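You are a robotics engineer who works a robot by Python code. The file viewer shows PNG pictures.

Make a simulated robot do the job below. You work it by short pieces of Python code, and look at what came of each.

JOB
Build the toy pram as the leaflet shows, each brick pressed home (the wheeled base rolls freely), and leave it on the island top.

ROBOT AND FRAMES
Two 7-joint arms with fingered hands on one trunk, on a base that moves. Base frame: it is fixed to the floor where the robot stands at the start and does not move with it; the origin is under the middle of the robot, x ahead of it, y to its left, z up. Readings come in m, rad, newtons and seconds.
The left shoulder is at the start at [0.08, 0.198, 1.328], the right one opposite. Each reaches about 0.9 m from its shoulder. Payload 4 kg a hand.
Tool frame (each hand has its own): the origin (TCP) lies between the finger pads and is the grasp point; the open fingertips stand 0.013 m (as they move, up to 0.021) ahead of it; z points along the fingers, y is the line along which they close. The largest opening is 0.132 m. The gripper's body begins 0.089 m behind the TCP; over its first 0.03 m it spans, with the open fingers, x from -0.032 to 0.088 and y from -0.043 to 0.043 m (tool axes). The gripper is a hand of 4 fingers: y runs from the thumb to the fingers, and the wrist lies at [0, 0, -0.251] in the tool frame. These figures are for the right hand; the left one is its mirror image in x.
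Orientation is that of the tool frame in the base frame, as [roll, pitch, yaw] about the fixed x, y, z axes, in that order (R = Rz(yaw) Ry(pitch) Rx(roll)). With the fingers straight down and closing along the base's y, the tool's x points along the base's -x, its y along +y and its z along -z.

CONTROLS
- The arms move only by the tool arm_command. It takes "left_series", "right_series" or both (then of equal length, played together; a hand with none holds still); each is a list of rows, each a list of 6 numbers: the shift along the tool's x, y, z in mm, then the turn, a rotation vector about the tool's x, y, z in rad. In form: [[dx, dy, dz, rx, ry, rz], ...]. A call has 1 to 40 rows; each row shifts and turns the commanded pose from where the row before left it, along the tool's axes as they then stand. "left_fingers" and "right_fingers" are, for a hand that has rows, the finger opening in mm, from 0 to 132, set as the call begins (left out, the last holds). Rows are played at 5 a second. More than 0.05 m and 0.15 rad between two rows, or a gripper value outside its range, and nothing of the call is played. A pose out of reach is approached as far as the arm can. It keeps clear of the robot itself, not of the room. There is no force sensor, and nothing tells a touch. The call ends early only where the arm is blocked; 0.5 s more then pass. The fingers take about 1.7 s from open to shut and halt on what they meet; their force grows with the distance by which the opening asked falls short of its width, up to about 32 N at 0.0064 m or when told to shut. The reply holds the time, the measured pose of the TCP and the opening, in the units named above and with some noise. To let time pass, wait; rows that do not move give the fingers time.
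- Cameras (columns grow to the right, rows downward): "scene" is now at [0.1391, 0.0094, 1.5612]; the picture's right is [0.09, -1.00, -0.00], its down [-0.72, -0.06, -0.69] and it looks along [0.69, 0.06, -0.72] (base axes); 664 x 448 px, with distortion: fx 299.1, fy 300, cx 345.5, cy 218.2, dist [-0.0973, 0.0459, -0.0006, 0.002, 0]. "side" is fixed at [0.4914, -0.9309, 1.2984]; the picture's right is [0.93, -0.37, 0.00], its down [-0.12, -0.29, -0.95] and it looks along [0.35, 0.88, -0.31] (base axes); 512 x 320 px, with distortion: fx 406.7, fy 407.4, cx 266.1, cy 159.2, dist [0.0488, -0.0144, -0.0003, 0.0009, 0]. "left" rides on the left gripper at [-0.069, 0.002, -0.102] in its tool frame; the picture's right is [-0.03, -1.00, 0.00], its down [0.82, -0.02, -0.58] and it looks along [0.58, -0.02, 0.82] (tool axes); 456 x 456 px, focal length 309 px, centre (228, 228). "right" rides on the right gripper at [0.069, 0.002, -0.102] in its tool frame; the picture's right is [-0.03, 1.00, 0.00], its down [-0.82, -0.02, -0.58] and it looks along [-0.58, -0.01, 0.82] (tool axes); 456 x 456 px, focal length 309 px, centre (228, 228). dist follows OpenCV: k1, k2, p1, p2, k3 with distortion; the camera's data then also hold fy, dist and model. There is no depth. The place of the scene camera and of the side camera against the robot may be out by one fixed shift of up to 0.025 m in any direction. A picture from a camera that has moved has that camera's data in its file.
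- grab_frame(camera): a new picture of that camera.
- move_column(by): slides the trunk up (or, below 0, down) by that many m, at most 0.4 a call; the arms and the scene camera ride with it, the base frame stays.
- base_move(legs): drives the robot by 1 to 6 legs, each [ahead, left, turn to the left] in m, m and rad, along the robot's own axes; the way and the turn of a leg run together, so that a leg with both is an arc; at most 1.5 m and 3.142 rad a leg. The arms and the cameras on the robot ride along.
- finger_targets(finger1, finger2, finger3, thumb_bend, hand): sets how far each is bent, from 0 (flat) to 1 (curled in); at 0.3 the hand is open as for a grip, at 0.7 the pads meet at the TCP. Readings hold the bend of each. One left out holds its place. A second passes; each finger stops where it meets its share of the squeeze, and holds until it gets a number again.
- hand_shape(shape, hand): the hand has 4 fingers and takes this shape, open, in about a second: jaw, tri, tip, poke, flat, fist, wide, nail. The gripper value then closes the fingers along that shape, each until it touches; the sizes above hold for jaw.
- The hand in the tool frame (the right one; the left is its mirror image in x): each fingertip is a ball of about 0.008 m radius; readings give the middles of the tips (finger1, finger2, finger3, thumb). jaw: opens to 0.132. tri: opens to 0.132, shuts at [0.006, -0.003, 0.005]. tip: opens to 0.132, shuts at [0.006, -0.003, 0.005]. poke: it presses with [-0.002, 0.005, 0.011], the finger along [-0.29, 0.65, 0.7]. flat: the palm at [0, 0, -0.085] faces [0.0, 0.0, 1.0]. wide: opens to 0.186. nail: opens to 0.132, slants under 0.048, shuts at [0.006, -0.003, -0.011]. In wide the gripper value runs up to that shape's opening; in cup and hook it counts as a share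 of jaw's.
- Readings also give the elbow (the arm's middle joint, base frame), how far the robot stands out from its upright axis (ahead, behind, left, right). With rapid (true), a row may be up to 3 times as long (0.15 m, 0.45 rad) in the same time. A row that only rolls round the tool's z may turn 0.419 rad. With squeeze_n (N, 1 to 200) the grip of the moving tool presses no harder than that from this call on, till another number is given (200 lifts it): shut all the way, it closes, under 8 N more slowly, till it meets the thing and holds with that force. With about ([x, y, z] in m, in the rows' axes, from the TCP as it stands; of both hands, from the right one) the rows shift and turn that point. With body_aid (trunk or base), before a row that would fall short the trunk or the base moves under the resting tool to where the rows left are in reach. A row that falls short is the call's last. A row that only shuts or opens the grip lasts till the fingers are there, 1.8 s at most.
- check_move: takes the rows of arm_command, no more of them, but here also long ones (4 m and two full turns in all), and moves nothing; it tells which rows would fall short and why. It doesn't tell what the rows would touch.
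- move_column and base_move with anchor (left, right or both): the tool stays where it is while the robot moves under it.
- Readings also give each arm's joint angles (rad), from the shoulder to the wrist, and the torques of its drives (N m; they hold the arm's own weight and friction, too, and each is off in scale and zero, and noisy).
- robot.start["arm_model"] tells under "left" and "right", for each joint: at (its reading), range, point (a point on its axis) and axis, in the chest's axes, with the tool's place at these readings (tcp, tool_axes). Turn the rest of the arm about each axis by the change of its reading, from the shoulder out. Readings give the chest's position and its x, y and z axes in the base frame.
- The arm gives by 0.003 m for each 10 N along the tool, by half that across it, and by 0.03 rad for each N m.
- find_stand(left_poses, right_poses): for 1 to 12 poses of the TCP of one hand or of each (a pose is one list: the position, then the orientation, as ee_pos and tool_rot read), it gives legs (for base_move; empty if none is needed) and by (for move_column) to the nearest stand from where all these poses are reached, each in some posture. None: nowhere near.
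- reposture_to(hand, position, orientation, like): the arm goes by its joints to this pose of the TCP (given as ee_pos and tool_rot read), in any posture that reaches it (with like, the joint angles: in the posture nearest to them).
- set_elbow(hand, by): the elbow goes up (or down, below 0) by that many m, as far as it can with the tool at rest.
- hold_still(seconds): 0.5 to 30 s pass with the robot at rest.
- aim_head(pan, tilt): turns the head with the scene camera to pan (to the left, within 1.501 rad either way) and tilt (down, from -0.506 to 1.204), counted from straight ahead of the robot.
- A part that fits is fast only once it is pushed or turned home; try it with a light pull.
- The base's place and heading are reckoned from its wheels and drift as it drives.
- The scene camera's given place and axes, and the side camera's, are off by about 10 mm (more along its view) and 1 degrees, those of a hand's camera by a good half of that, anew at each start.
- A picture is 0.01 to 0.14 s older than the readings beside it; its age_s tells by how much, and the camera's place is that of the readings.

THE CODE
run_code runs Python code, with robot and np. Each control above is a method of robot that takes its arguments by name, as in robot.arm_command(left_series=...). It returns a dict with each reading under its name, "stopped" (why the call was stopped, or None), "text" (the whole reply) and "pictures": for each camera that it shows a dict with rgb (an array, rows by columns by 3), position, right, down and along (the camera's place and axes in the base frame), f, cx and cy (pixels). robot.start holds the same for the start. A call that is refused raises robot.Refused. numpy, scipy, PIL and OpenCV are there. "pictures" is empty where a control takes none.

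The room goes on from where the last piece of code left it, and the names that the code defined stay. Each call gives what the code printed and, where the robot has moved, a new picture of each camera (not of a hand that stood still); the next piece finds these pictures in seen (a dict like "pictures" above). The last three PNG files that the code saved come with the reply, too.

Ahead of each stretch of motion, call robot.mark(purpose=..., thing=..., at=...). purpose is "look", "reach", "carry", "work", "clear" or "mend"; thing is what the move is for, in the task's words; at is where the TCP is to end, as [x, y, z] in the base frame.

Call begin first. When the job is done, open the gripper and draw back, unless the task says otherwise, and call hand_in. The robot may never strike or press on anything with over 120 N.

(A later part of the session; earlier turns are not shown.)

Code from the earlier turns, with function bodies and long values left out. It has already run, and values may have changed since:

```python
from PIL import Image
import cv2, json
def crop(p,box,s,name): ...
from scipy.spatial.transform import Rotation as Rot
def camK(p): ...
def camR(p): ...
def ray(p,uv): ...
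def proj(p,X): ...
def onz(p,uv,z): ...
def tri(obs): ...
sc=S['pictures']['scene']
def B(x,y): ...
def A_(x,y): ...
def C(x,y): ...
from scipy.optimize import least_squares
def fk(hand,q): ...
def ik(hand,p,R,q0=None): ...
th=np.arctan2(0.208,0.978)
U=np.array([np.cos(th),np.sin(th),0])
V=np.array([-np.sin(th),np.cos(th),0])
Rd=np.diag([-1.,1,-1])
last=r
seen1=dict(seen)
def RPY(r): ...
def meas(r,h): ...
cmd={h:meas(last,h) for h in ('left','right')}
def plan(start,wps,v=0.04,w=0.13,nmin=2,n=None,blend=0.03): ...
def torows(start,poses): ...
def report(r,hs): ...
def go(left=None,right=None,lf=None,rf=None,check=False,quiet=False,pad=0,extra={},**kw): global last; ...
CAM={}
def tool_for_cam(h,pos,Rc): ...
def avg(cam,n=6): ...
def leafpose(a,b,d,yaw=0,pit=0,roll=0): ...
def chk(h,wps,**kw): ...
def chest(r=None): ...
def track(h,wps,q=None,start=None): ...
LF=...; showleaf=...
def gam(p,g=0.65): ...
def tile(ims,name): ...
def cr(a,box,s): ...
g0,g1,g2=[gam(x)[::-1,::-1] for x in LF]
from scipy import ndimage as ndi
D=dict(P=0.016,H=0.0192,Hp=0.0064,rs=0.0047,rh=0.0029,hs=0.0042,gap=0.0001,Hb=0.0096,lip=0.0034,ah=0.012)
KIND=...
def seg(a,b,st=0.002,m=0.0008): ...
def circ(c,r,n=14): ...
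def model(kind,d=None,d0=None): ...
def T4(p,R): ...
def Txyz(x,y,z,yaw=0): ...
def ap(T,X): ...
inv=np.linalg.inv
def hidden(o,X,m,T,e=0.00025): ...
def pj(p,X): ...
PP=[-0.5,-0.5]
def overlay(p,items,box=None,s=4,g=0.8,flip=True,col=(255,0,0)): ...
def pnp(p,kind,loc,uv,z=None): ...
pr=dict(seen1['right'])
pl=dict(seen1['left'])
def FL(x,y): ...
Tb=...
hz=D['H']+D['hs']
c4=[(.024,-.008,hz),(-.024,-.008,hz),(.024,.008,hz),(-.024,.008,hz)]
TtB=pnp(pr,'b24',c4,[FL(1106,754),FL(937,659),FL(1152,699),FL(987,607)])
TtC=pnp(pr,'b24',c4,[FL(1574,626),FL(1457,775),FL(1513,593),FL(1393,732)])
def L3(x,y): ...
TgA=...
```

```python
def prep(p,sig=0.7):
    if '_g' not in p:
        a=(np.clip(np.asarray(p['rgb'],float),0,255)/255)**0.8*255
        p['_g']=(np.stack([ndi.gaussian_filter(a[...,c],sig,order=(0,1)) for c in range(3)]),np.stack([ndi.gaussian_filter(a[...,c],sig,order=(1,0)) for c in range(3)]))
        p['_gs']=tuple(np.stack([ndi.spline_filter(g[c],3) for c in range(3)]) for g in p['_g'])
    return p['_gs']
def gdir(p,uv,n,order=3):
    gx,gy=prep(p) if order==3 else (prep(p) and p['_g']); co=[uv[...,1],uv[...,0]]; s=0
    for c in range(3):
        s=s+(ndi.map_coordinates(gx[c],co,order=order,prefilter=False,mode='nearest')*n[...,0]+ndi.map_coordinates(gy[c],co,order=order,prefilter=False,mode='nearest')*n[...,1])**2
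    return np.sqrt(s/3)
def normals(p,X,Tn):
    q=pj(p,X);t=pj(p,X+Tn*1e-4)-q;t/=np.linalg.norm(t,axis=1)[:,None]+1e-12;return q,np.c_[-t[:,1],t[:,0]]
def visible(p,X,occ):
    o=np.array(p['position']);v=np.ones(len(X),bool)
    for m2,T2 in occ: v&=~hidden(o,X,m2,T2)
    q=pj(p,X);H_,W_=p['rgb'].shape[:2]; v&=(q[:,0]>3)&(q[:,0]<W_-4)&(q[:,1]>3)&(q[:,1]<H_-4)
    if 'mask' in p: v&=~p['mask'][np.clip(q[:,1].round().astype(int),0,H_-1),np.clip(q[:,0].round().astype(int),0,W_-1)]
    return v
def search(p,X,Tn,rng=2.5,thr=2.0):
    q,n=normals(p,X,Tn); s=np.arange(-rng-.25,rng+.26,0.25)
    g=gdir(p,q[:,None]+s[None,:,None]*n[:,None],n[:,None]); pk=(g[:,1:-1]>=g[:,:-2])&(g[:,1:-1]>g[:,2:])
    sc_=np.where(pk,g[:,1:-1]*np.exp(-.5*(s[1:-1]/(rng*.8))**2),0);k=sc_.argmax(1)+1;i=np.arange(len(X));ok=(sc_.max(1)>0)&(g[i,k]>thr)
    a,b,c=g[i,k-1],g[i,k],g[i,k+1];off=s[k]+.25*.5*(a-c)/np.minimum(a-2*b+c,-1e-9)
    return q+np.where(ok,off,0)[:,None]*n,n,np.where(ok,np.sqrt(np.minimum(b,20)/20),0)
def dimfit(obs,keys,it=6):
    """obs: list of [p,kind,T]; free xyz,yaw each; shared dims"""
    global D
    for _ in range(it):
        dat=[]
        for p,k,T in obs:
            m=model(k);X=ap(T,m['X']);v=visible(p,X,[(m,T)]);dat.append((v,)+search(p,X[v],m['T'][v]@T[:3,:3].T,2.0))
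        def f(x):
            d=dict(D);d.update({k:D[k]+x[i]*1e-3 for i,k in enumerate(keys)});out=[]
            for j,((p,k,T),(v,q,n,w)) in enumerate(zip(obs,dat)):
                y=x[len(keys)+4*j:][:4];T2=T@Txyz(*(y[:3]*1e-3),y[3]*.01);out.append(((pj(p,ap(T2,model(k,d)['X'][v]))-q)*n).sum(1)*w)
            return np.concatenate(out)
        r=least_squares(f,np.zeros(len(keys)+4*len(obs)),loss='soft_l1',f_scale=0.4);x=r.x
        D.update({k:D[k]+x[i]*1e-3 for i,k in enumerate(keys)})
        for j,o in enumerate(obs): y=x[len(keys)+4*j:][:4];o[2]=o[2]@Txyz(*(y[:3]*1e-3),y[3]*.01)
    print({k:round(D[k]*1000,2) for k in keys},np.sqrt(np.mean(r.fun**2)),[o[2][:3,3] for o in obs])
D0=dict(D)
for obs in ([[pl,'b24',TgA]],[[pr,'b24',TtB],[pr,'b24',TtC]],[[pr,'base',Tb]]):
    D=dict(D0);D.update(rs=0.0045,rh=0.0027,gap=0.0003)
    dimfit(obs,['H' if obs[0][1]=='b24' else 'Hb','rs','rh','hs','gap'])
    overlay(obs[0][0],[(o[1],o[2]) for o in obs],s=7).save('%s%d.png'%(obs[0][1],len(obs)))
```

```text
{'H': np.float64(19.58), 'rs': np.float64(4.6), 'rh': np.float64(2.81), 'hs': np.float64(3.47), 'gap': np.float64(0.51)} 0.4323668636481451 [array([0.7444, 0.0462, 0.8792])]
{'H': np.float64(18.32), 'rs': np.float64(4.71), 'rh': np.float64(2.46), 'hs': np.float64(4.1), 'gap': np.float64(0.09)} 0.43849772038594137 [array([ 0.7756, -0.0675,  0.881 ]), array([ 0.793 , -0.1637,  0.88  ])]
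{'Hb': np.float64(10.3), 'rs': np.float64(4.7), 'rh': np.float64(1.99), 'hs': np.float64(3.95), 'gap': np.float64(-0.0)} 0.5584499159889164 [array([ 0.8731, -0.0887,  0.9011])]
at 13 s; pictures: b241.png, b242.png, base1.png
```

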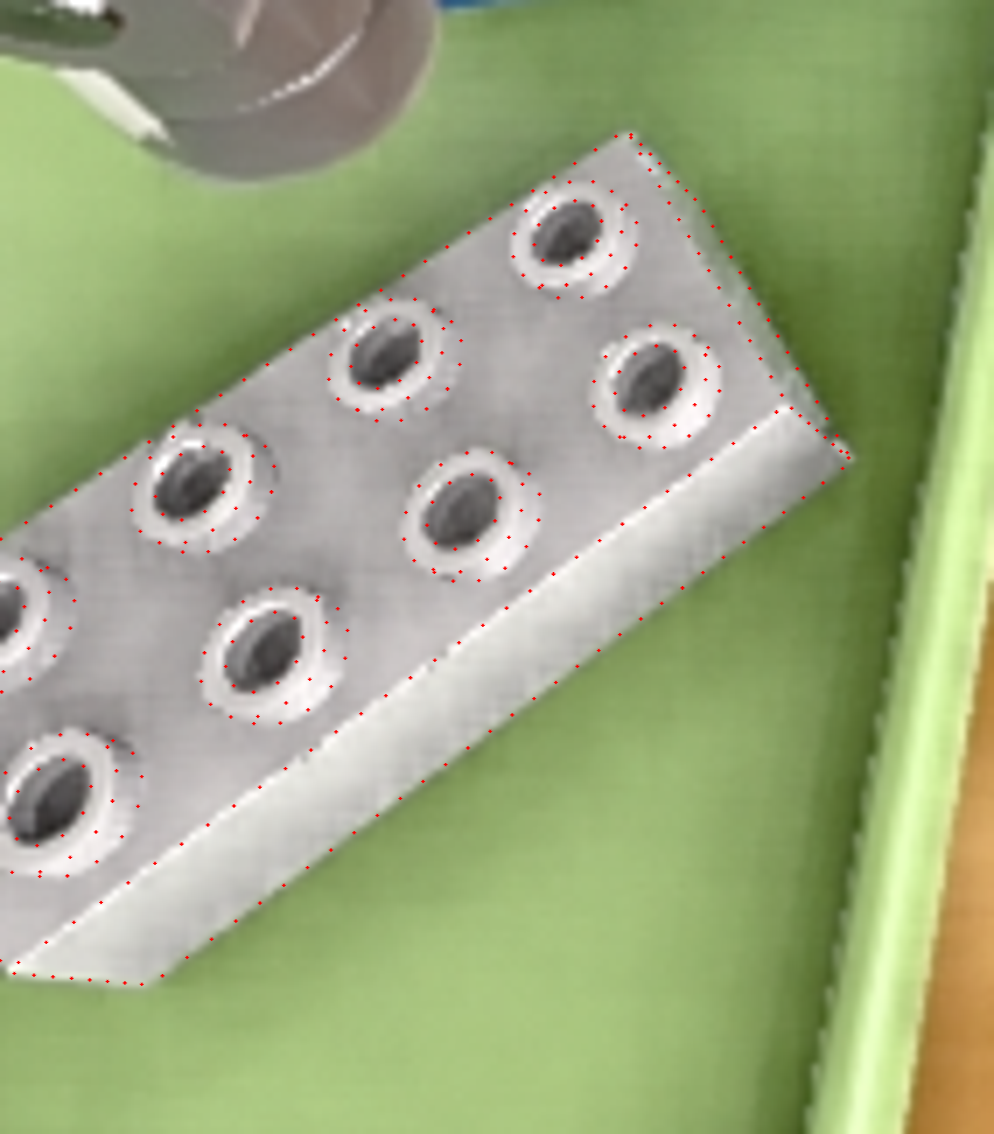

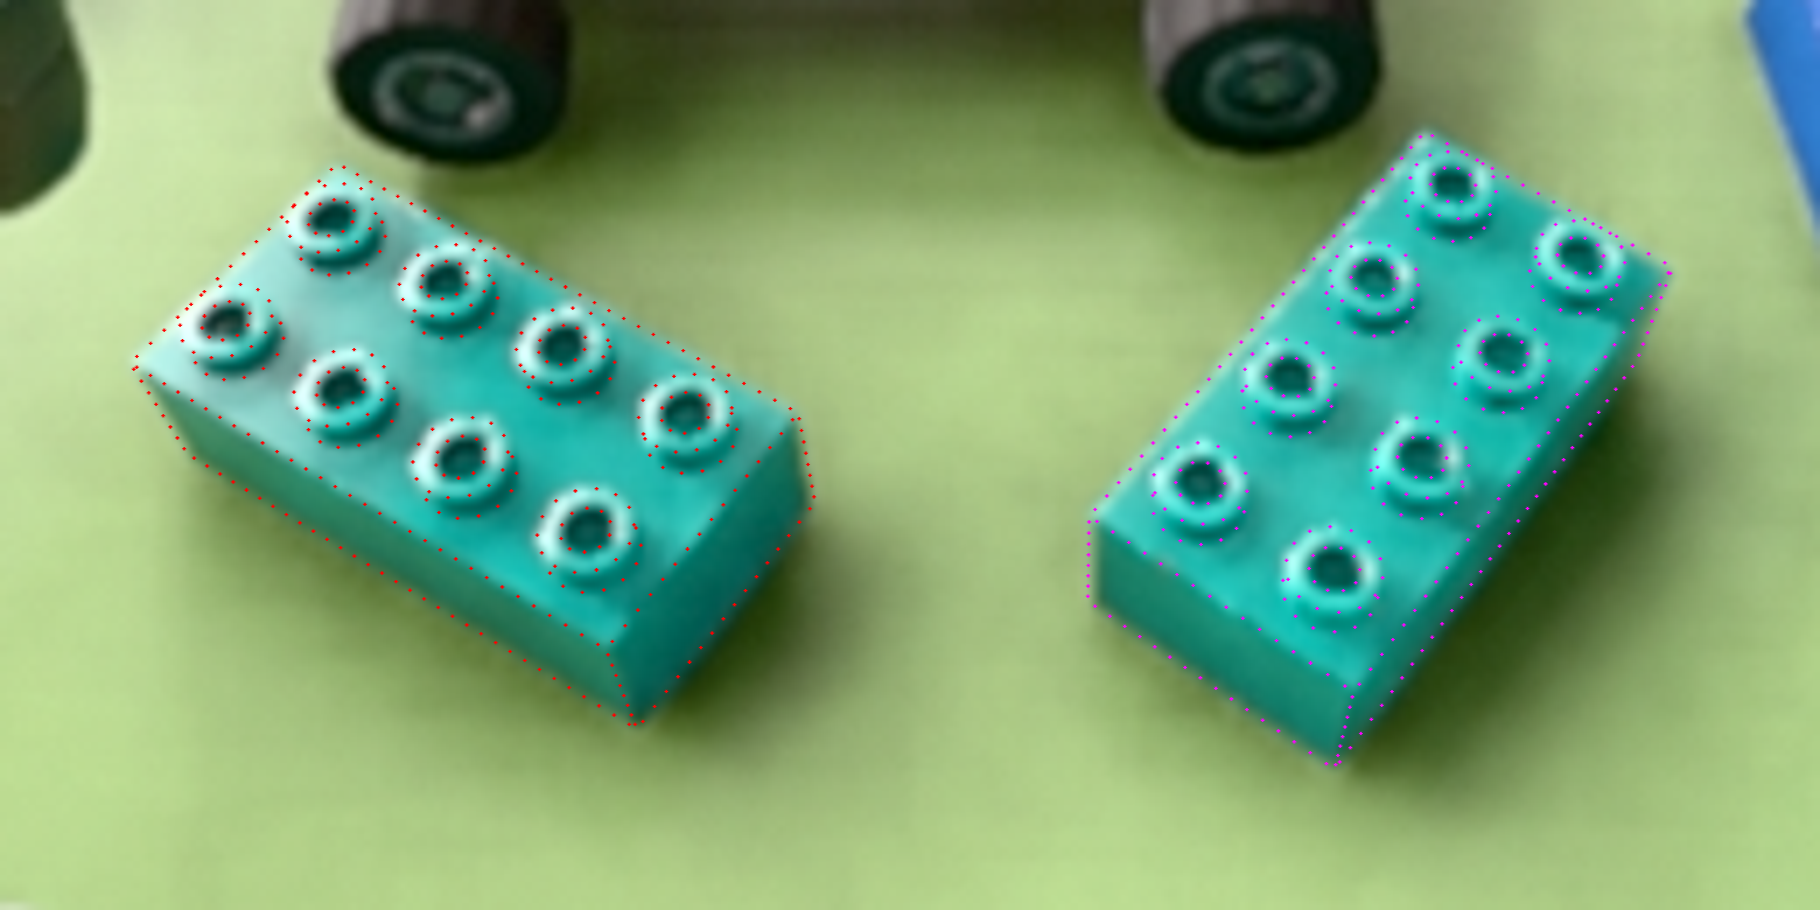

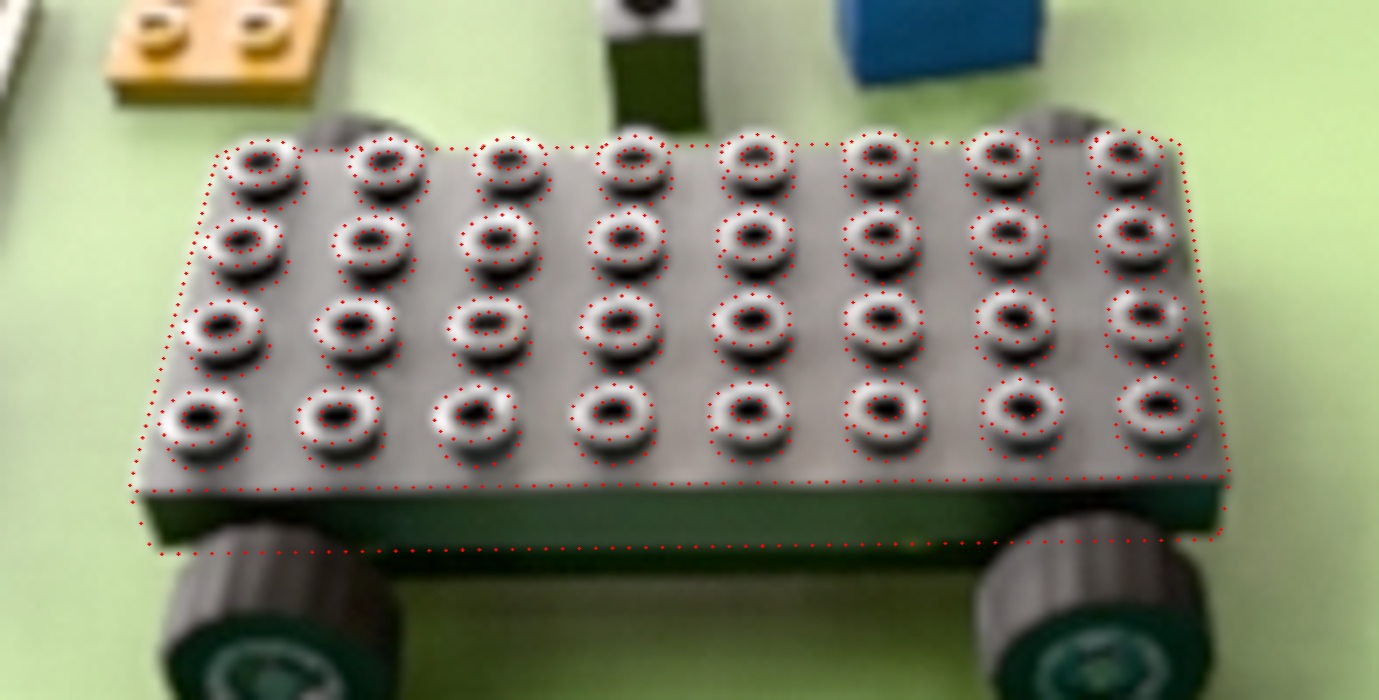

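```python
GAM=2.0
def prep(p,sig=0.6):
    if p.get('_gam')!=GAM:
        a=(np.clip(np.asarray(p['rgb'],float),0,255)/255)**GAM
        loc=ndi.gaussian_filter(a.mean(2),6)+0.01; sc_=255/GAM*loc**(1/GAM-1)
        p['_g']=(np.stack([sc_*ndi.gaussian_filter(a[...,c],sig,order=(0,1)) for c in range(3)]),np.stack([sc_*ndi.gaussian_filter(a[...,c],sig,order=(1,0)) for c in range(3)]))
        p['_gs']=tuple(np.stack([ndi.spline_filter(g[c],3) for c in range(3)]) for g in p['_g']);p['_gam']=GAM
    return p['_gs']
for GAM in (1.4,2.2,3.0):
  print(GAM)
  for obs in ([[pl,'b24',TgA]],[[pr,'b24',TtB],[pr,'b24',TtC]],[[pr,'base',Tb]]):
    D=dict(D0);D.update(rs=0.0045,rh=0.0027,gap=0.0003,hs=0.0036)
    dimfit(obs,['H' if obs[0][1]=='b24' else 'Hb','rs','rh','hs','gap'])
scA=avg('scene',8)
cr(gam(scA,0.85),(325,222,525,405),6).save('a.png')
rA=avg('right',8)
cr(gam(rA,0.85),(0,0,456,456),2.5).rotate(180).save('b.png')
print(rA['position'],pr['position'])
```

```text
1.4
{'H': np.float64(19.47), 'rs': np.float64(4.59), 'rh': np.float64(2.85), 'hs': np.float64(3.48), 'gap': np.float64(0.51)} 0.44840899162064984 [array([0.7444, 0.0462, 0.8792])]
{'H': np.float64(18.61), 'rs': np.float64(4.45), 'rh': np.float64(2.63), 'hs': np.float64(3.86), 'gap': np.float64(0.08)} 0.6161142946707345 [array([ 0.7759, -0.0672,  0.88  ]), array([ 0.7932, -0.1637,  0.8792])]
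{'Hb': np.float64(9.66), 'rs': np.float64(3.77), 'rh': np.float64(2.27), 'hs': np.float64(4.06), 'gap': np.float64(0.69)} 0.7021134597938511 [array([ 0.8719, -0.0893,  0.9019])]
2.2
{'H': np.float64(19.38), 'rs': np.float64(4.57), 'rh': np.float64(2.89), 'hs': np.float64(3.45), 'gap': np.float64(0.53)} 0.4458064791717892 [array([0.7444, 0.0462, 0.8793])]
{'H': np.float64(18.77), 'rs': np.float64(4.43), 'rh': np.float64(2.76), 'hs': np.float64(3.94), 'gap': np.float64(0.12)} 0.6185958896888921 [array([ 0.7759, -0.0672,  0.8798]), array([ 0.7931, -0.1636,  0.8791])]
{'Hb': np.float64(9.89), 'rs': np.float64(4.7), 'rh': np.float64(2.45), 'hs': np.float64(4.47), 'gap': np.float64(0.41)} 0.4985492899710021 [array([ 0.8728, -0.0888,  0.9013])]
3.0
{'H': np.float64(19.29), 'rs': np.float64(4.54), 'rh': np.float64(2.93), 'hs': np.float64(3.44), 'gap': np.float64(0.55)} 0.46489619310656416 [array([0.7444, 0.0463, 0.8794])]
{'H': np.float64(18.84), 'rs': np.float64(4.44), 'rh': np.float64(2.84), 'hs': np.float64(4.06), 'gap': np.float64(0.15)} 0.5904300479601504 [array([ 0.776 , -0.0671,  0.8796]), array([ 0.7931, -0.1636,  0.8789])]
{'Hb': np.float64(9.78), 'rs': np.float64(4.72), 'rh': np.float64(2.55), 'hs': np.float64(4.59), 'gap': np.float64(0.51)} 0.48333245566440586 [array([ 0.8727, -0.0888,  0.9014])]
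[ 0.6619 -0.1505  1.0898] [ 0.6639 -0.1512  1.0885]
at 13 s; pictures: a.png, b.png
```

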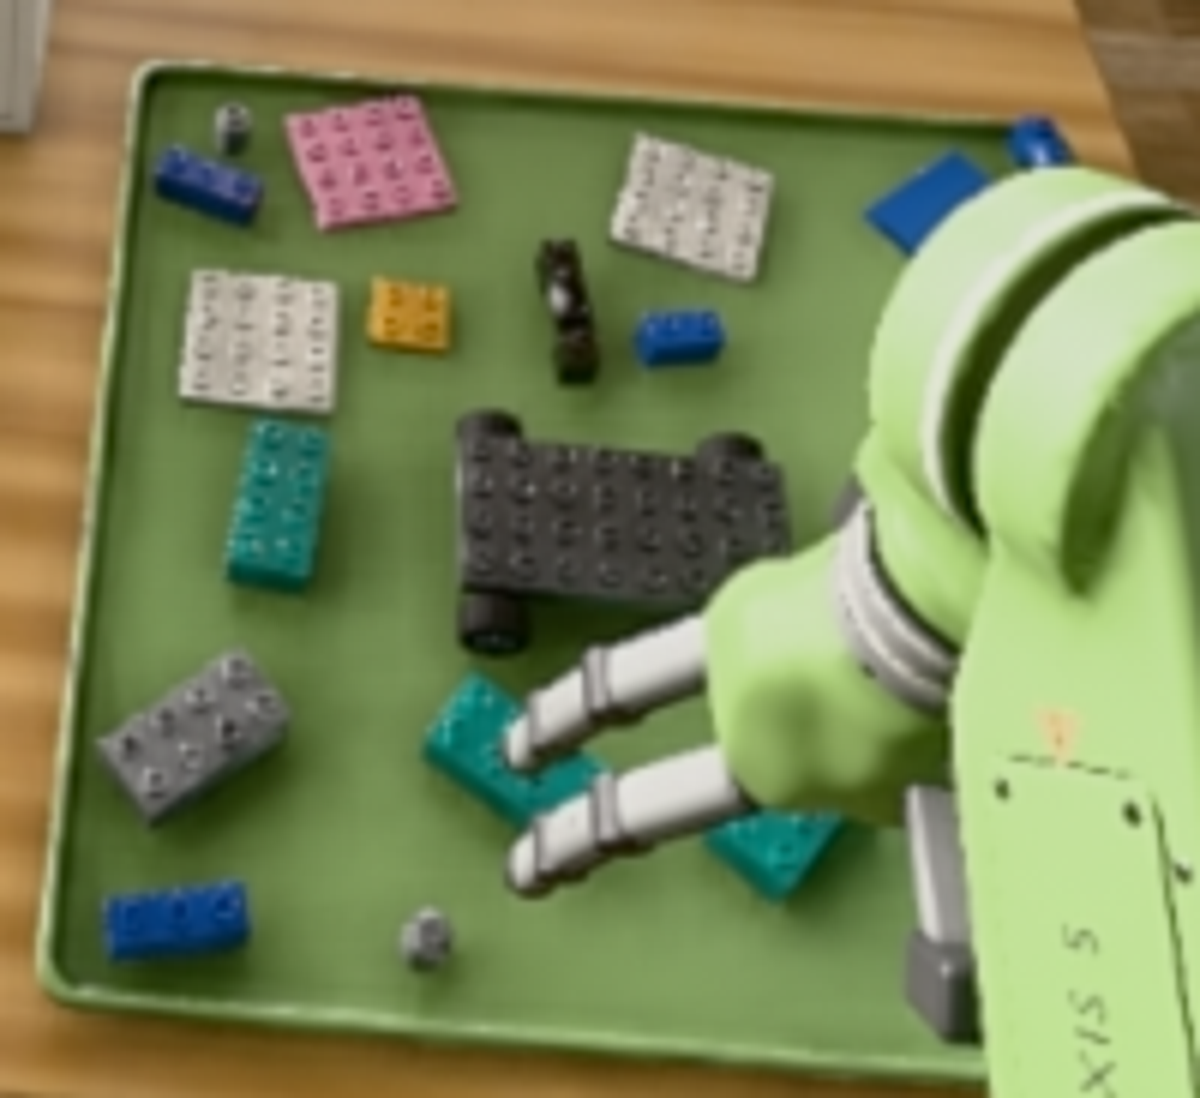

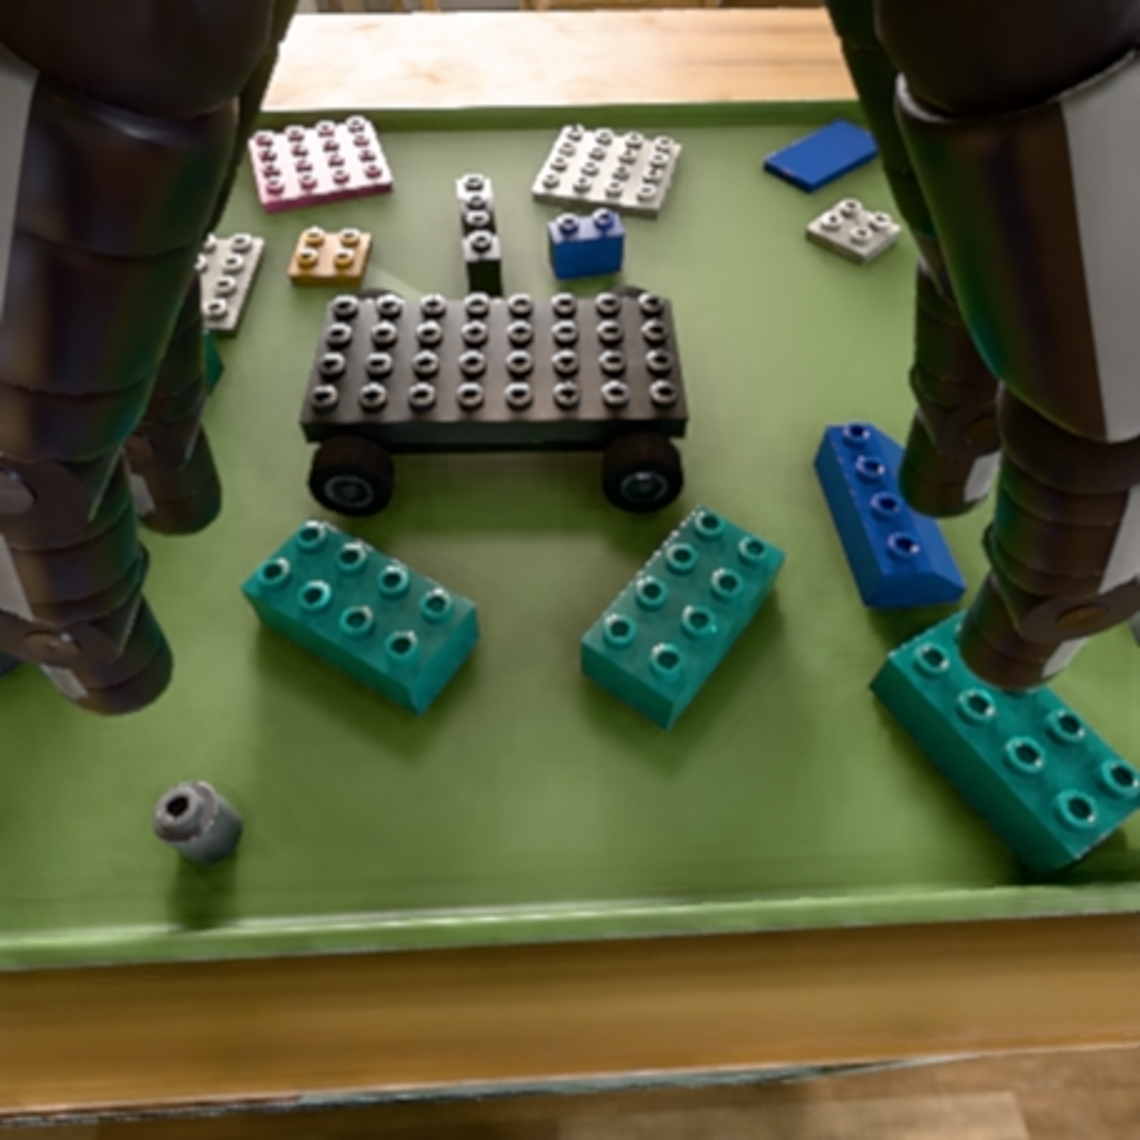

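```python
GAM=2.2;D=dict(D0);D.update(rs=0.00455,rh=0.00285,gap=0.0003,hs=0.0037)
MOD={k:model(k) for k in KIND}
def dT(x): return T4(np.array(x[:3])*1e-3,Rot.from_rotvec(np.array(x[3:6])*0.01).as_matrix())
def gather(p,items,T,occ=(),tags=None):
    """items: [(kind,Tlocal)] rigid group at T. returns visible local points and tangents"""
    X=np.vstack([ap(L,MOD[k]['X']) for k,L in items]);Tn=np.vstack([MOD[k]['T']@L[:3,:3].T for k,L in items]);tg=np.concatenate([MOD[k]['tag'] for k,L in items])
    v=visible(p,ap(T,X),[(MOD[k],T@L) for k,L in items]+[(MOD[k],L) for k,L in occ])
    if tags is not None: v&=np.isin(tg,tags)
    return X[v],Tn[v]
def coarse(p,items,T,rx=4,ry=4,ryaw=6,rz=0,st=1.0,sty=2.0,occ=(),maxn=400):
    X,Tn=gather(p,items,T,occ); 
    if len(X)>maxn: i=np.linspace(0,len(X)-1,maxn).astype(int);X=X[i];Tn=Tn[i]
    g=lambda r,s:np.arange(-round(r/s),round(r/s)+1)*s
    sh=np.array([[a,b,c] for a in g(rx,st) for b in g(ry,st) for c in g(rz,st)])*1e-3;best=(-1,None)
    for yw in g(ryaw,sty):
        T1=T@Txyz(0,0,0,np.radians(yw));W=ap(T1,X);q,n=normals(p,W,Tn@T1[:3,:3].T)
        Q=pj(p,(W[None]+(sh@T[:3,:3].T)[:,None]).reshape(-1,3)).reshape(len(sh),-1,2)
        s=np.sqrt(np.minimum(gdir(p,Q,n[None],1),25)).mean(1);k=s.argmax()
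        if s[k]>best[0]: T2=T1.copy();T2[:3,3]+=T[:3,:3]@sh[k];best=(s[k],T2)
    return best[1]
def fit(ps,items,T,dof=(0,1,2,5),occ=(),rngs=(2.5,2,1.5,1.5),prior=None,verbose=True,name=''):
    if isinstance(ps,dict): ps=[ps]
    dof=list(dof);T0=T.copy()
    for rg in rngs:
        dat=[]
        for p in ps:
            X,Tn=gather(p,items,T,occ);dat.append((X,)+search(p,ap(T,X),Tn@T[:3,:3].T,rg))
        def f(x):
            y=np.zeros(6);y[dof]=x;T2=T@dT(y)
            o=[((pj(p,ap(T2,X))-q)*n).sum(1)*w for p,(X,q,n,w) in zip(ps,dat)]
            if prior is not None:
                E=inv(T0)@T2;o.append(np.r_[E[:3,3]*1e3,Rot.from_matrix(E[:3,:3]).as_rotvec()*100]*np.array(prior))
            return np.concatenate(o)
        r=least_squares(f,np.zeros(len(dof)),loss='cauchy',f_scale=0.5);y=np.zeros(6);y[dof]=r.x;T=T@dT(y)
    if verbose: print(name,desc(T),'n',len(r.fun),'rms %.2f'%np.sqrt(np.mean(r.fun**2)),'found %.2f'%np.mean(np.concatenate([d[3] for d in dat])>0))
    return T
def yawof(T): return np.arctan2(T[1,0],T[0,0])
def desc(T):
    e=np.degrees(Rot.from_matrix(T[:3,:3]).as_euler('xyz')); return 'xyz %s rpy %s'%(np.round(T[:3,3]*1000,1),np.round(e,1))
I4=np.eye(4)
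for p in (pr,rA):
    for k,T in (('base',Tb),('b24',TtB),('b24',TtC)):
        T=coarse(p,[(k,I4)],T,rz=2);fit(p,[(k,I4)],T,name=k)
```

```text
base xyz [872.6 -88.9 902.2] rpy [  0.    0.  -79.1] n 1272 rms 0.55 found 0.97
b24 xyz [775.1 -67.8 881.1] rpy [   0.     0.  -111.6] n 426 rms 0.39 found 0.99
b24 xyz [ 792.4 -163.6  880.2] rpy [  0.    0.  -27.7] n 425 rms 0.39 found 0.98
base xyz [871.2 -88.4 903.3] rpy [  0.    0.  -79.1] n 1271 rms 0.46 found 0.91
b24 xyz [774.1 -67.2 881.5] rpy [   0.     0.  -111.6] n 427 rms 0.35 found 0.92
b24 xyz [ 790.9 -163.3  881.4] rpy [  0.    0.  -27.8] n 425 rms 0.33 found 0.93
at 13 s; pictures: none, as the robot has not moved
```

```python
ZT=0.8805
def F2(x,y): return (455-(x/2.5-.5),455-(y/2.5-.5))
def two(p,a,b,z,off=(0,0)):
    A=onz(p,a,z);Bq=onz(p,b,z);c=(A+Bq)/2;y=np.arctan2(*(Bq-A)[[1,0]]);return Txyz(c[0],c[1],ZT,y)@Txyz(off[0],off[1],0)
def quad(p,uvs,z):
    Q=np.array([onz(p,u,z) for u in uvs]);d=Q[1]-Q[0]+Q[2]-Q[3];c=Q.mean(0);return Txyz(c[0],c[1],ZT,np.arctan2(d[1],d[0]))
PK={'base':'base','greyA':'b24','greyB':'b24','w44a':'p44','w44b':'p44','tealA':'b24','tealB':'b24','tealC':'b24','tealD':'b24','pink':'p44','w22':'p22','yel':'p22','b13a':'b13','b13b':'b13','b12':'b12','barch':'arch','karch':'arch','slope':'slope','tile':'tile','cylA':'cyl','cylB':'cyl'}
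W_={}
zp=ZT+.0064;zs=ZT+.023
W_['pink']=quad(rA,[F2(248,135),F2(375,120),F2(392,183),F2(264,203)],zp)
W_['w44b']=quad(rA,[F2(562,130),F2(682,142),F2(657,209),F2(533,193)],zp)
W_['tile']=quad(rA,[F2(840,120),F2(766,160),F2(810,185),F2(885,143)],zp)
W_['w22']=quad(rA,[F2(848,205),F2(900,228),F2(860,256),F2(807,231)],zp)
W_['yel']=quad(rA,[F2(304,232),F2(372,234),F2(362,277),F2(290,275)],zp)
W_['b12']=two(rA,F2(568,222),F2(602,218),zs)
W_['karch']=two(rA,F2(481,240),F2(475,182),zs)
W_['slope']=two(rA,F2(905,545),F2(855,431),zs,(0,-.008))
W_['tealD']=two(rA,F2(1076,808),F2(931,657),zs,(0,-.008))
W_['cylB']=two(rA,F2(178,806),F2(179,806),zs)
W_['tealB']=TtB.copy();W_['tealC']=TtC.copy();W_['tealB'][2,3]=W_['tealC'][2,3]=ZT
W_['base']=Tb
for n in W_:
    k=[(PK[n],I4)];T=coarse(rA,k,W_[n],3,3,6);W_[n]=fit(rA,k,T,dof=(0,1,5) if n not in('base',) else (0,1,2,5),name=n)
overlay(rA,[(PK[n],T) for n,T in W_.items()],box=(0,90,400,420),s=3.5).save('a.png')
# head camera: correct its pose with these
def S6(x,y): return (325+x/6-.5,222+y/6-.5)
def cen(n,z): return ap(W_[n],np.array([0,0,z]))
cor=[(cen('pink',.008),S6(371,161)),(cen('w44b',.008),S6(694,205)),(cen('yel',.008),S6(410,312)),(cen('b12',.02),S6(680,326)),(cen('karch',.021),S6(567,297)),(cen('cylB',.022),S6(430,932))]
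corS=[(cen('pink',.008),B(254,178)),(cen('w44b',.008),B(498,175)),(cen('yel',.008),B(306,263)),(cen('b12',.02),B(505,240)),(cen('tile',.0064),B(673,154)),(cen('w22',.008),B(704,226)),(cen('tealB',.021),B(450,488)),(cen('tealC',.021),B(640,480)),(cen('tealD',.021),B(826,530)),(cen('cylB',.022),B(405,588))]
def camfix(p,cor):
    def mk(x):
        q={k:v for k,v in p.items() if k[0]!='_'};R=Rot.from_rotvec(x[3:]).as_matrix()@camR(p);q['position']=p['position']+x[:3];q['right'],q['down'],q['along']=R.T;return q
    r=least_squares(lambda x:np.r_[(proj(mk(x),np.array([c[0] for c in cor]))-np.array([c[1] for c in cor])).ravel(),x[:3]/.03,x[3:]/.04],np.zeros(6));print(r.x,np.abs(r.fun).max());return mk(r.x)
scF=camfix(scA,cor);sc0=camfix(sc,corS)
W_['b13a']=two(scF,S6(182,163),S6(240,184),zs-.002);W_['cylA']=two(scF,S6(232,116),S6(233,116),zs)
W_['w44a']=quad(scF,[S6(193,270),S6(338,283),S6(332,408),S6(180,396)],zp)
W_['tealA']=quad(scF,[S6(253,420),S6(226,560),S6(308,568),S6(330,428)],ZT+.0192)
W_['greyA']=TgA.copy();W_['greyA'][2,3]=ZT
W_['b13b']=two(scF,S6(127,908),S6(227,900),zs-.002)
W_['greyB']=quad(sc0,[B(880,393),B(913,480),B(978,476),B(938,390)],ZT+.0192)
W_['barch']=two(sc0,B(768,143),B(737,97),zs-.002)
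overlay(scF,[(PK[n],T) for n,T in W_.items()],box=(325,222,525,405),s=6,flip=False).save('b.png')
overlay(sc0,[(PK[n],T) for n,T in W_.items() if n in('greyB','barch','tile','slope')],box=(400,145,505,250),s=8,flip=False).save('c.png')
for n,T in W_.items(): print(n,'u %.3f v %.3f yaw %.0f'%(T[:3,3]@U,T[:3,3]@V,np.degrees(yawof(T)-th)))
```

```text
pink xyz [1033.8   44.7  880.5] rpy [  0.    0.  -61.3] n 674 rms 0.75 found 0.96
w44b xyz [1053.8 -102.5  880.5] rpy [  0.    0.  -94.5] n 696 rms 0.63 found 0.97
tile xyz [1089.5 -212.4  880.5] rpy [  0.    0.  140.6] n 153 rms 0.26 found 0.90
w22 xyz [1019.2 -223.5  880.5] rpy [   0.     0.  -124.9] n 229 rms 0.45 found 0.97
yel xyz [957.   11.1 880.5] rpy [  0.    0.  -80.9] n 227 rms 0.50 found 0.98
b12 xyz [ 976.5 -103.2  880.5] rpy [  0.    0.  -67.7] n 153 rms 0.46 found 1.00
karch xyz [976.3 -54.4 880.5] rpy [ 0.   0.  17.6] n 247 rms 0.49 found 0.97
slope xyz [ 843.3 -227.7  880.5] rpy [ 0.   0.  14.5] n 327 rms 0.45 found 0.88
tealD xyz [ 766.2 -252.4  880.5] rpy [ 0.   0.  40.1] n 388 rms 0.42 found 0.75
cylB xyz [706.2 -46.1 880.5] rpy [  0.    0.  -80.6] n 70 rms 0.47 found 0.91
tealB xyz [774.7 -66.8 880.5] rpy [   0.     0.  -111.5] n 427 rms 0.36 found 0.93
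tealC xyz [ 791.5 -163.3  880.5] rpy [  0.    0.  -27.8] n 425 rms 0.34 found 0.93
base xyz [871.2 -88.4 903.3] rpy [  0.    0.  -79.1] n 1271 rms 0.46 found 0.91
[ 0.019   0.0091 -0.0121  0.0014  0.0024  0.0201] 0.6340161859204148
[ 0.0135  0.0098 -0.0115 -0.0048  0.0007  0.0128] 0.4514468848493868
pink u 1.021 v -0.171 yaw -73
w44b u 1.009 v -0.319 yaw -107
tile u 1.021 v -0.434 yaw 129
w22 u 0.950 v -0.431 yaw -137
yel u 0.938 v -0.188 yaw -93
b12 u 0.934 v -0.304 yaw -80
karch u 0.944 v -0.256 yaw 6
slope u 0.777 v -0.398 yaw 2
tealD u 0.697 v -0.406 yaw 28
cylB u 0.681 v -0.192 yaw -93
tealB u 0.744 v -0.227 yaw -123
tealC u 0.740 v -0.324 yaw -40
base u 0.834 v -0.268 yaw -91
b13a u 0.997 v -0.098 yaw -109
cylA u 1.030 v -0.106 yaw -85
w44a u 0.921 v -0.125 yaw -90
tealA u 0.842 v -0.135 yaw -187
greyA u 0.738 v -0.109 yaw -50
b13b u 0.682 v -0.106 yaw -80
greyB u 0.757 v -0.486 yaw -186
barch u 1.034 v -0.488 yaw 3
at 13 s; pictures: a.png, b.png, c.png
```

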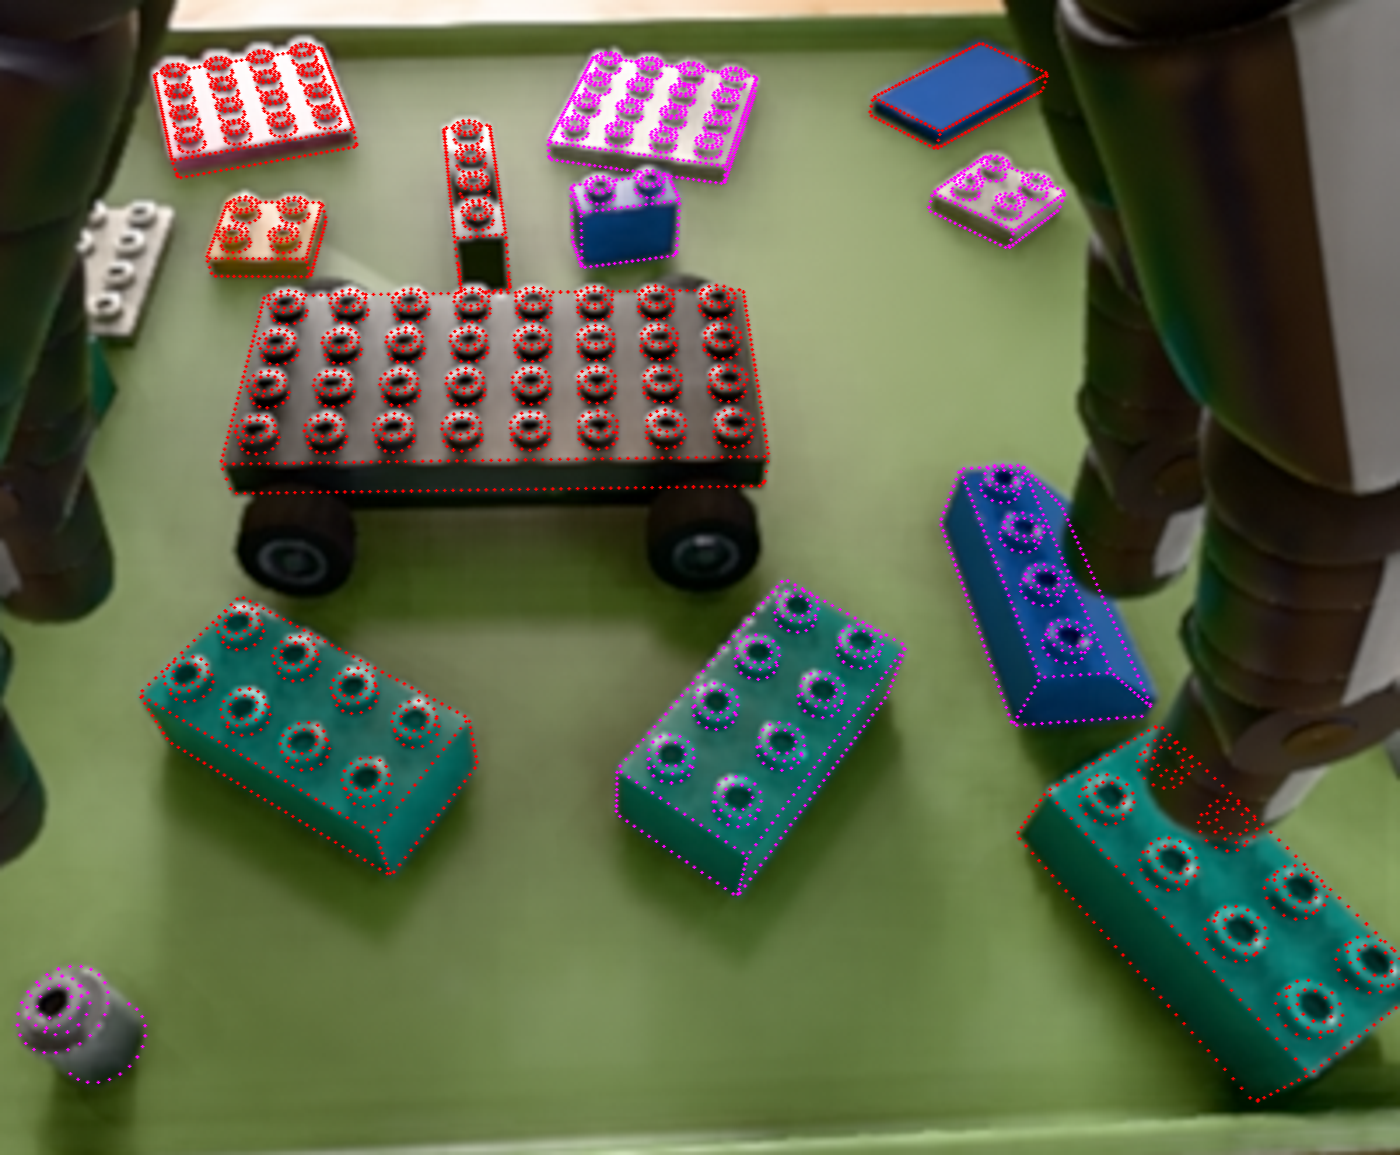

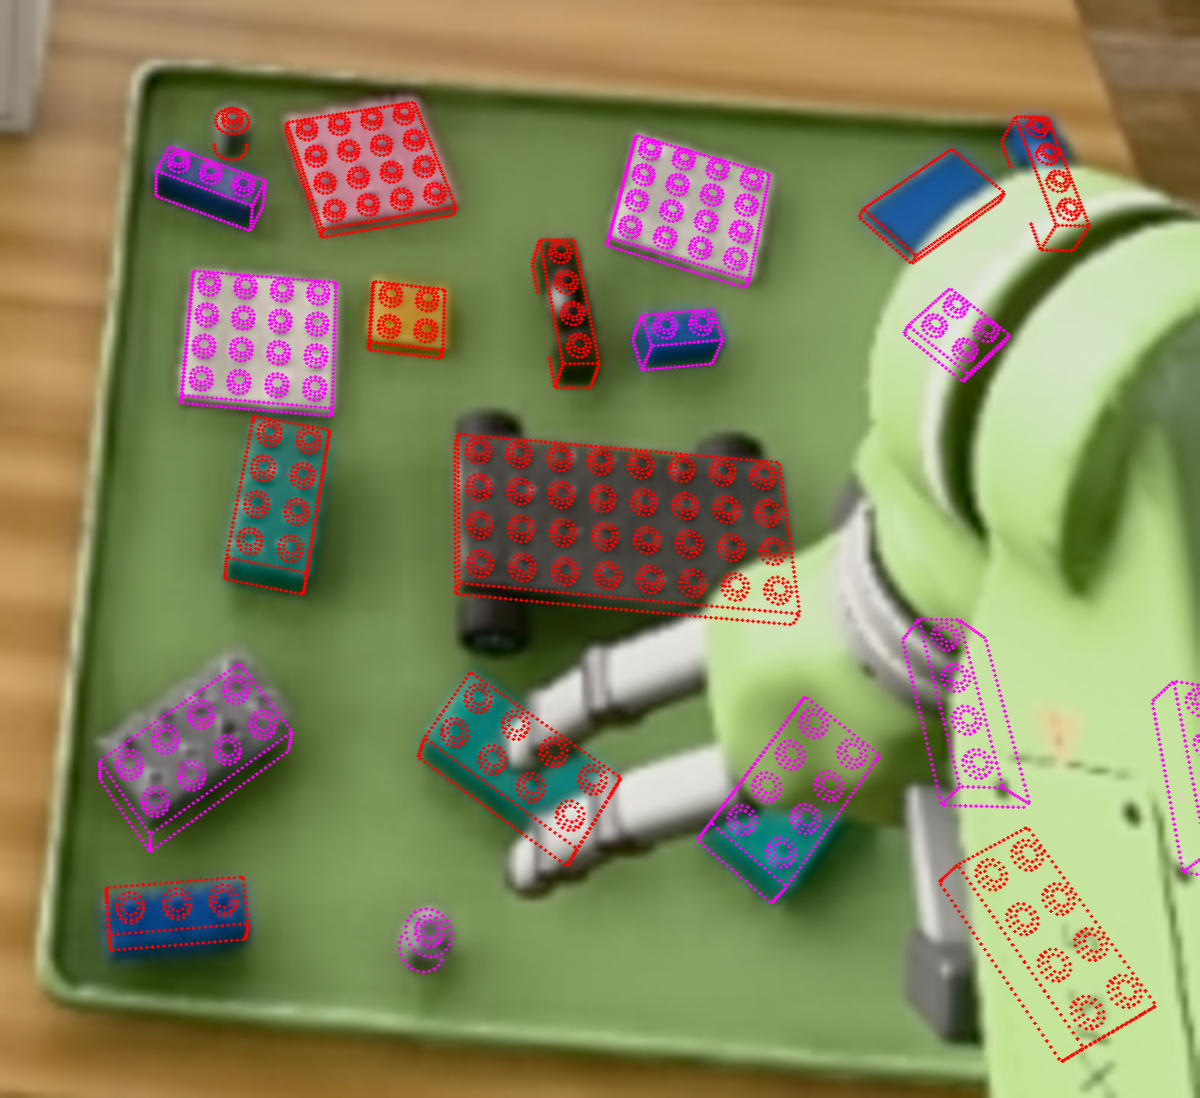

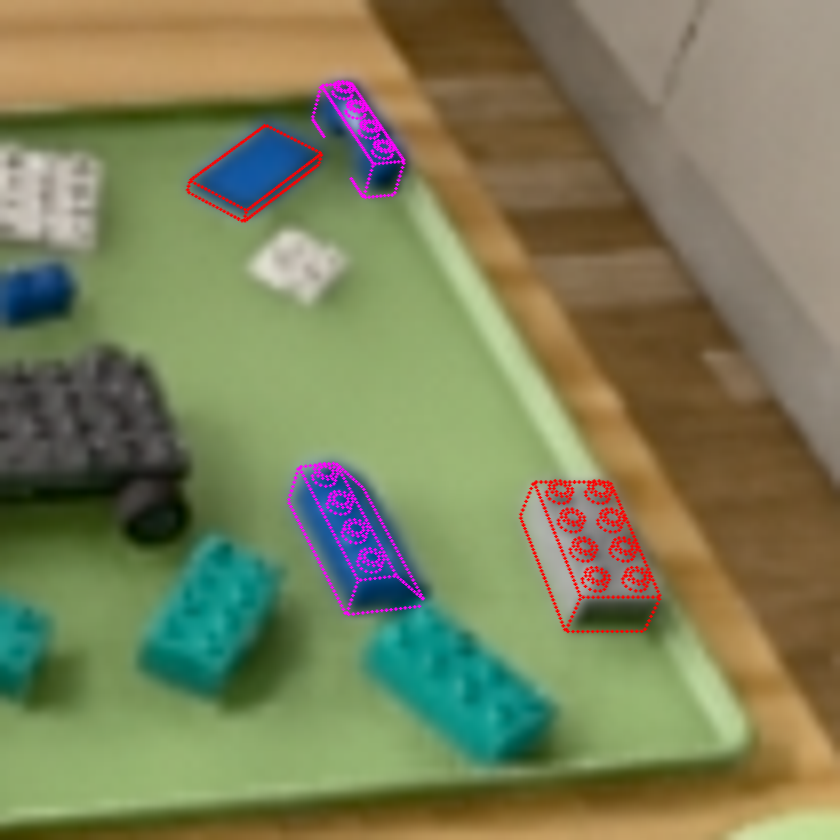

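```python
Z=np.array([0,0,1.])
def uvz(u,v,z): return u*U+v*V+z*Z
def Rdown(psi):   # psi: island frame, 0 = right camera on the near side
    return Rot.from_euler('z',th+psi).as_matrix()@Rd
BS=uvz(0.78,0.05,0.93)
def watch(az,el,d):
    a=np.cos(el)*(np.cos(az)*U+np.sin(az)*V)-np.sin(el)*Z; rt=np.cross(a,Z);rt/=np.linalg.norm(rt);dn=np.cross(a,rt)
    return tool_for_cam('left',BS-d*a,np.array([-rt,-dn,a]).T)
for az in (-40,-50,-60,-75,-90):
  for el in (20,30):
    w=watch(np.radians(az),np.radians(el),0.30);t=track('left',[w])
    print(az,el,chk('left',[w])[1][:110],t[-1],'tcp',np.round([w[0]@U,w[0]@V,w[0][2]],3))
bp=W_['base'][:3,3].copy()
print(chk('right',[(bp+[0,0,0.07],Rdown(np.pi/2)),(bp,Rdown(np.pi/2)),(bp+[0,0,0.07],Rdown(np.pi/2)),(BS+[0,0,0.05],Rdown(np.pi/2)),(BS-[0,0,0.03],Rdown(np.pi/2))]))
```

```text
-40 20 left hand would fall short: row 11, 12 (row 11: the arm would meet the robot's body; short by 0.012 m and 0.01 [ 0.9676 -0.9418  1.1261  1.9179  2.5986  2.7935 -0.9967  0.      0.    ] tcp [0.651 0.157 0.99 ]
-40 30 left hand would fall short: row 9, 10, 11 (row 9: the arm would meet the robot's body; short by 0.03 m and 0.0 [ 0.7269 -1.0777  1.4133  1.8346  2.3839  2.7993 -0.8541  0.      0.    ] tcp [0.661 0.149 1.019]
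-50 20 left hand would fall short: row 10, 11 (row 10: the arm would meet the robot's body; short by 0.032 m and 0.07 [ 0.9341 -0.9193  1.3932  1.5497  2.5248  2.8623 -1.2254  0.      0.    ] tcp [0.671 0.178 0.99 ]
-50 30 left hand would fall short: row 9, 10, 11 (row 9: the arm would meet the robot's body; short by 0.019 m and 0. [ 0.7403 -1.039   1.6158  1.5216  2.3561  2.8399 -1.0879  0.      0.    ] tcp [0.68  0.168 1.019]
-60 20 left hand would fall short: row 10, 11 (row 10: the arm would meet the robot's body; short by 0.018 m and 0.05 [ 0.8826 -0.8277  1.601   1.1615  2.4968  2.8623 -1.3884  0.      0.    ] tcp [0.695 0.195 0.99 ]
-60 30 left hand would fall short: row 9, 10, 11 (row 9: the arm would meet the robot's body; short by 0.005 m and 0. [ 0.7301 -0.9045  1.6581  1.3219  2.3404  2.8623 -1.2653  0.0015  0.042 ] tcp [0.702 0.184 1.019]
-75 20 left hand would fall short: row 12 (row 12: joint 3, 6 at its end (1 is at the shoulder); short by 0.012 m and [ 0.7942 -0.5318  1.6581  0.725   2.4568  2.8623 -1.5936  0.0016  0.0299] tcp [0.736 0.212 0.99 ]
-75 30 left hand would fall short: row 11, 12 (row 11: joint 3, 6 at its end (1 is at the shoulder); short by 0.025 m [ 0.6845 -0.6607  1.6581  1.042   2.3344  2.8623 -1.4797  0.0042  0.1002] tcp [0.739 0.2   1.019]
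-90 20 every row is in reach [ 0.6823 -0.1091  1.604   0.227   2.3789  2.859  -1.8142  0.      0.    ] tcp [0.779 0.218 0.99 ]
-90 30 left hand would fall short: row 13, 14 (row 13: joint 3, 6 at its end (1 is at the shoulder); short by 0.02 m  [ 0.6072 -0.3482  1.6581  0.6364  2.2967  2.8623 -1.7029  0.0062  0.0925] tcp [0.779 0.205 1.019]
(28, 'right hand would fall short: row 24, 25, 26, 27, 28 (row 24: the arm would meet the other arm; short by 0.025 m and 0.0 rad; the last pose is in reach with the trunk moved by 0.1 m; with body_aid the robot looks for a place from which the rows are in reach)')
at 13 s; pictures: scene, side
```

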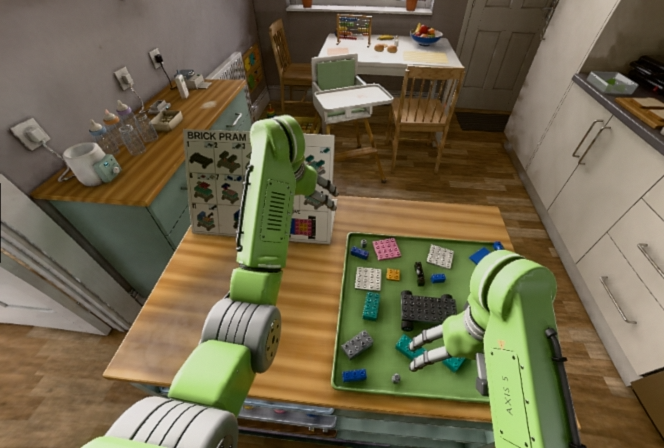

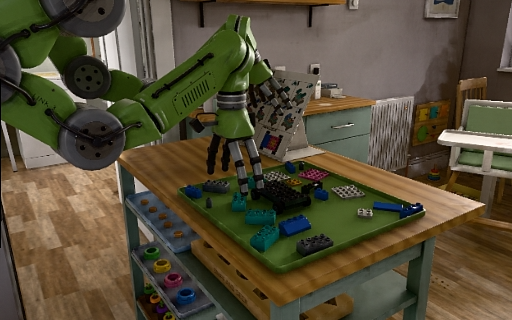

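```python
HE={'right':T4([0.069,0.002,-0.102],CAM['right'][1]),'left':T4([-0.069,0.002,-0.102],CAM['left'][1])}
HE0={k:v.copy() for k,v in HE.items()}
def setcam(p):
    T=p['tool']@HE[p['hand']];p['position']=T[:3,3].copy();p['right'],p['down'],p['along']=T[:3,:3].T.copy();p['_R']=T[:3,:3].copy();return p
PICS=[]
def shot(h='right',n=5):
    p=avg(h,n);p['hand']=h;p['given']=T4(p['position'],camR(p));p['tool']=T4(*cmd[h]);p['meas']=T4(*meas(last,h));p['tips']=np.array(last[h+'_fingertips']);p['t']=last['time_s']
    PICS.append(p);return setcam(p)
r0=shot('right')
wl=watch(np.radians(-90),np.radians(20),0.30)
by=yawof(W_['base'])-th+np.pi   # tool x along the base's length
hov=(np.r_[bp[:2],0.975]+0.012*-V,Rdown(by))
r=go(left=[wl],right=[hov],check=True)
if 'every row is in reach' in r['text']:
    robot.mark(purpose='reach',thing='the wheeled base',at=[float(x) for x in hov[0]])
    go(left=[wl],right=[hov],rf=84)
    print(last['right_fingertips'])
    r1=shot('right')
    overlay(r1,[(PK[n],T) for n,T in W_.items()],box=(0,0,456,456),s=2.5).save('a.png')
```

```text
14 every row is in reach
left fingertips at the last pose, as now bent (base frame): [[0.642, 0.374, 0.975], [0.647, 0.344, 0.995], [0.793, 0.372, 0.997], [0.787, 0.401, 0.977]]
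right fingertips at the last pose, as now bent (base frame): [[0.803, -0.132, 0.971], [0.796, -0.096, 0.971], [0.941, -0.068, 0.971], [0.948, -0.104, 0.971]]
t 16.9 stopped None chest z 1.3267
left pos [0.7161 0.3748 0.9898] uvz [0.7784 0.2176 0.9898] err mm [-0.6982 -0.5995 -0.579 ] rot err [-0.0026  0.0015  0.0012] open 0.1318 q [0.684, -0.112, 1.627, 0.208, 2.36, 2.88, -1.833]
right pos [ 0.8736 -0.0988  0.9757] uvz [ 0.8339 -0.2784  0.9757] err mm [-0.1246  1.3254  0.7   ] rot err [-0.0031  0.      0.0042] open 0.0848 q [-0.11, -0.271, 1.508, 0.723, 2.098, 2.571, -0.929]
[[0.0178, 0.0503, 0.0066], [-0.0176, 0.051, 0.0069], [-0.0186, -0.0496, 0.0057], [0.0179, -0.0497, 0.005]]
at 17 s; pictures: scene, right, left, side, a.png
```

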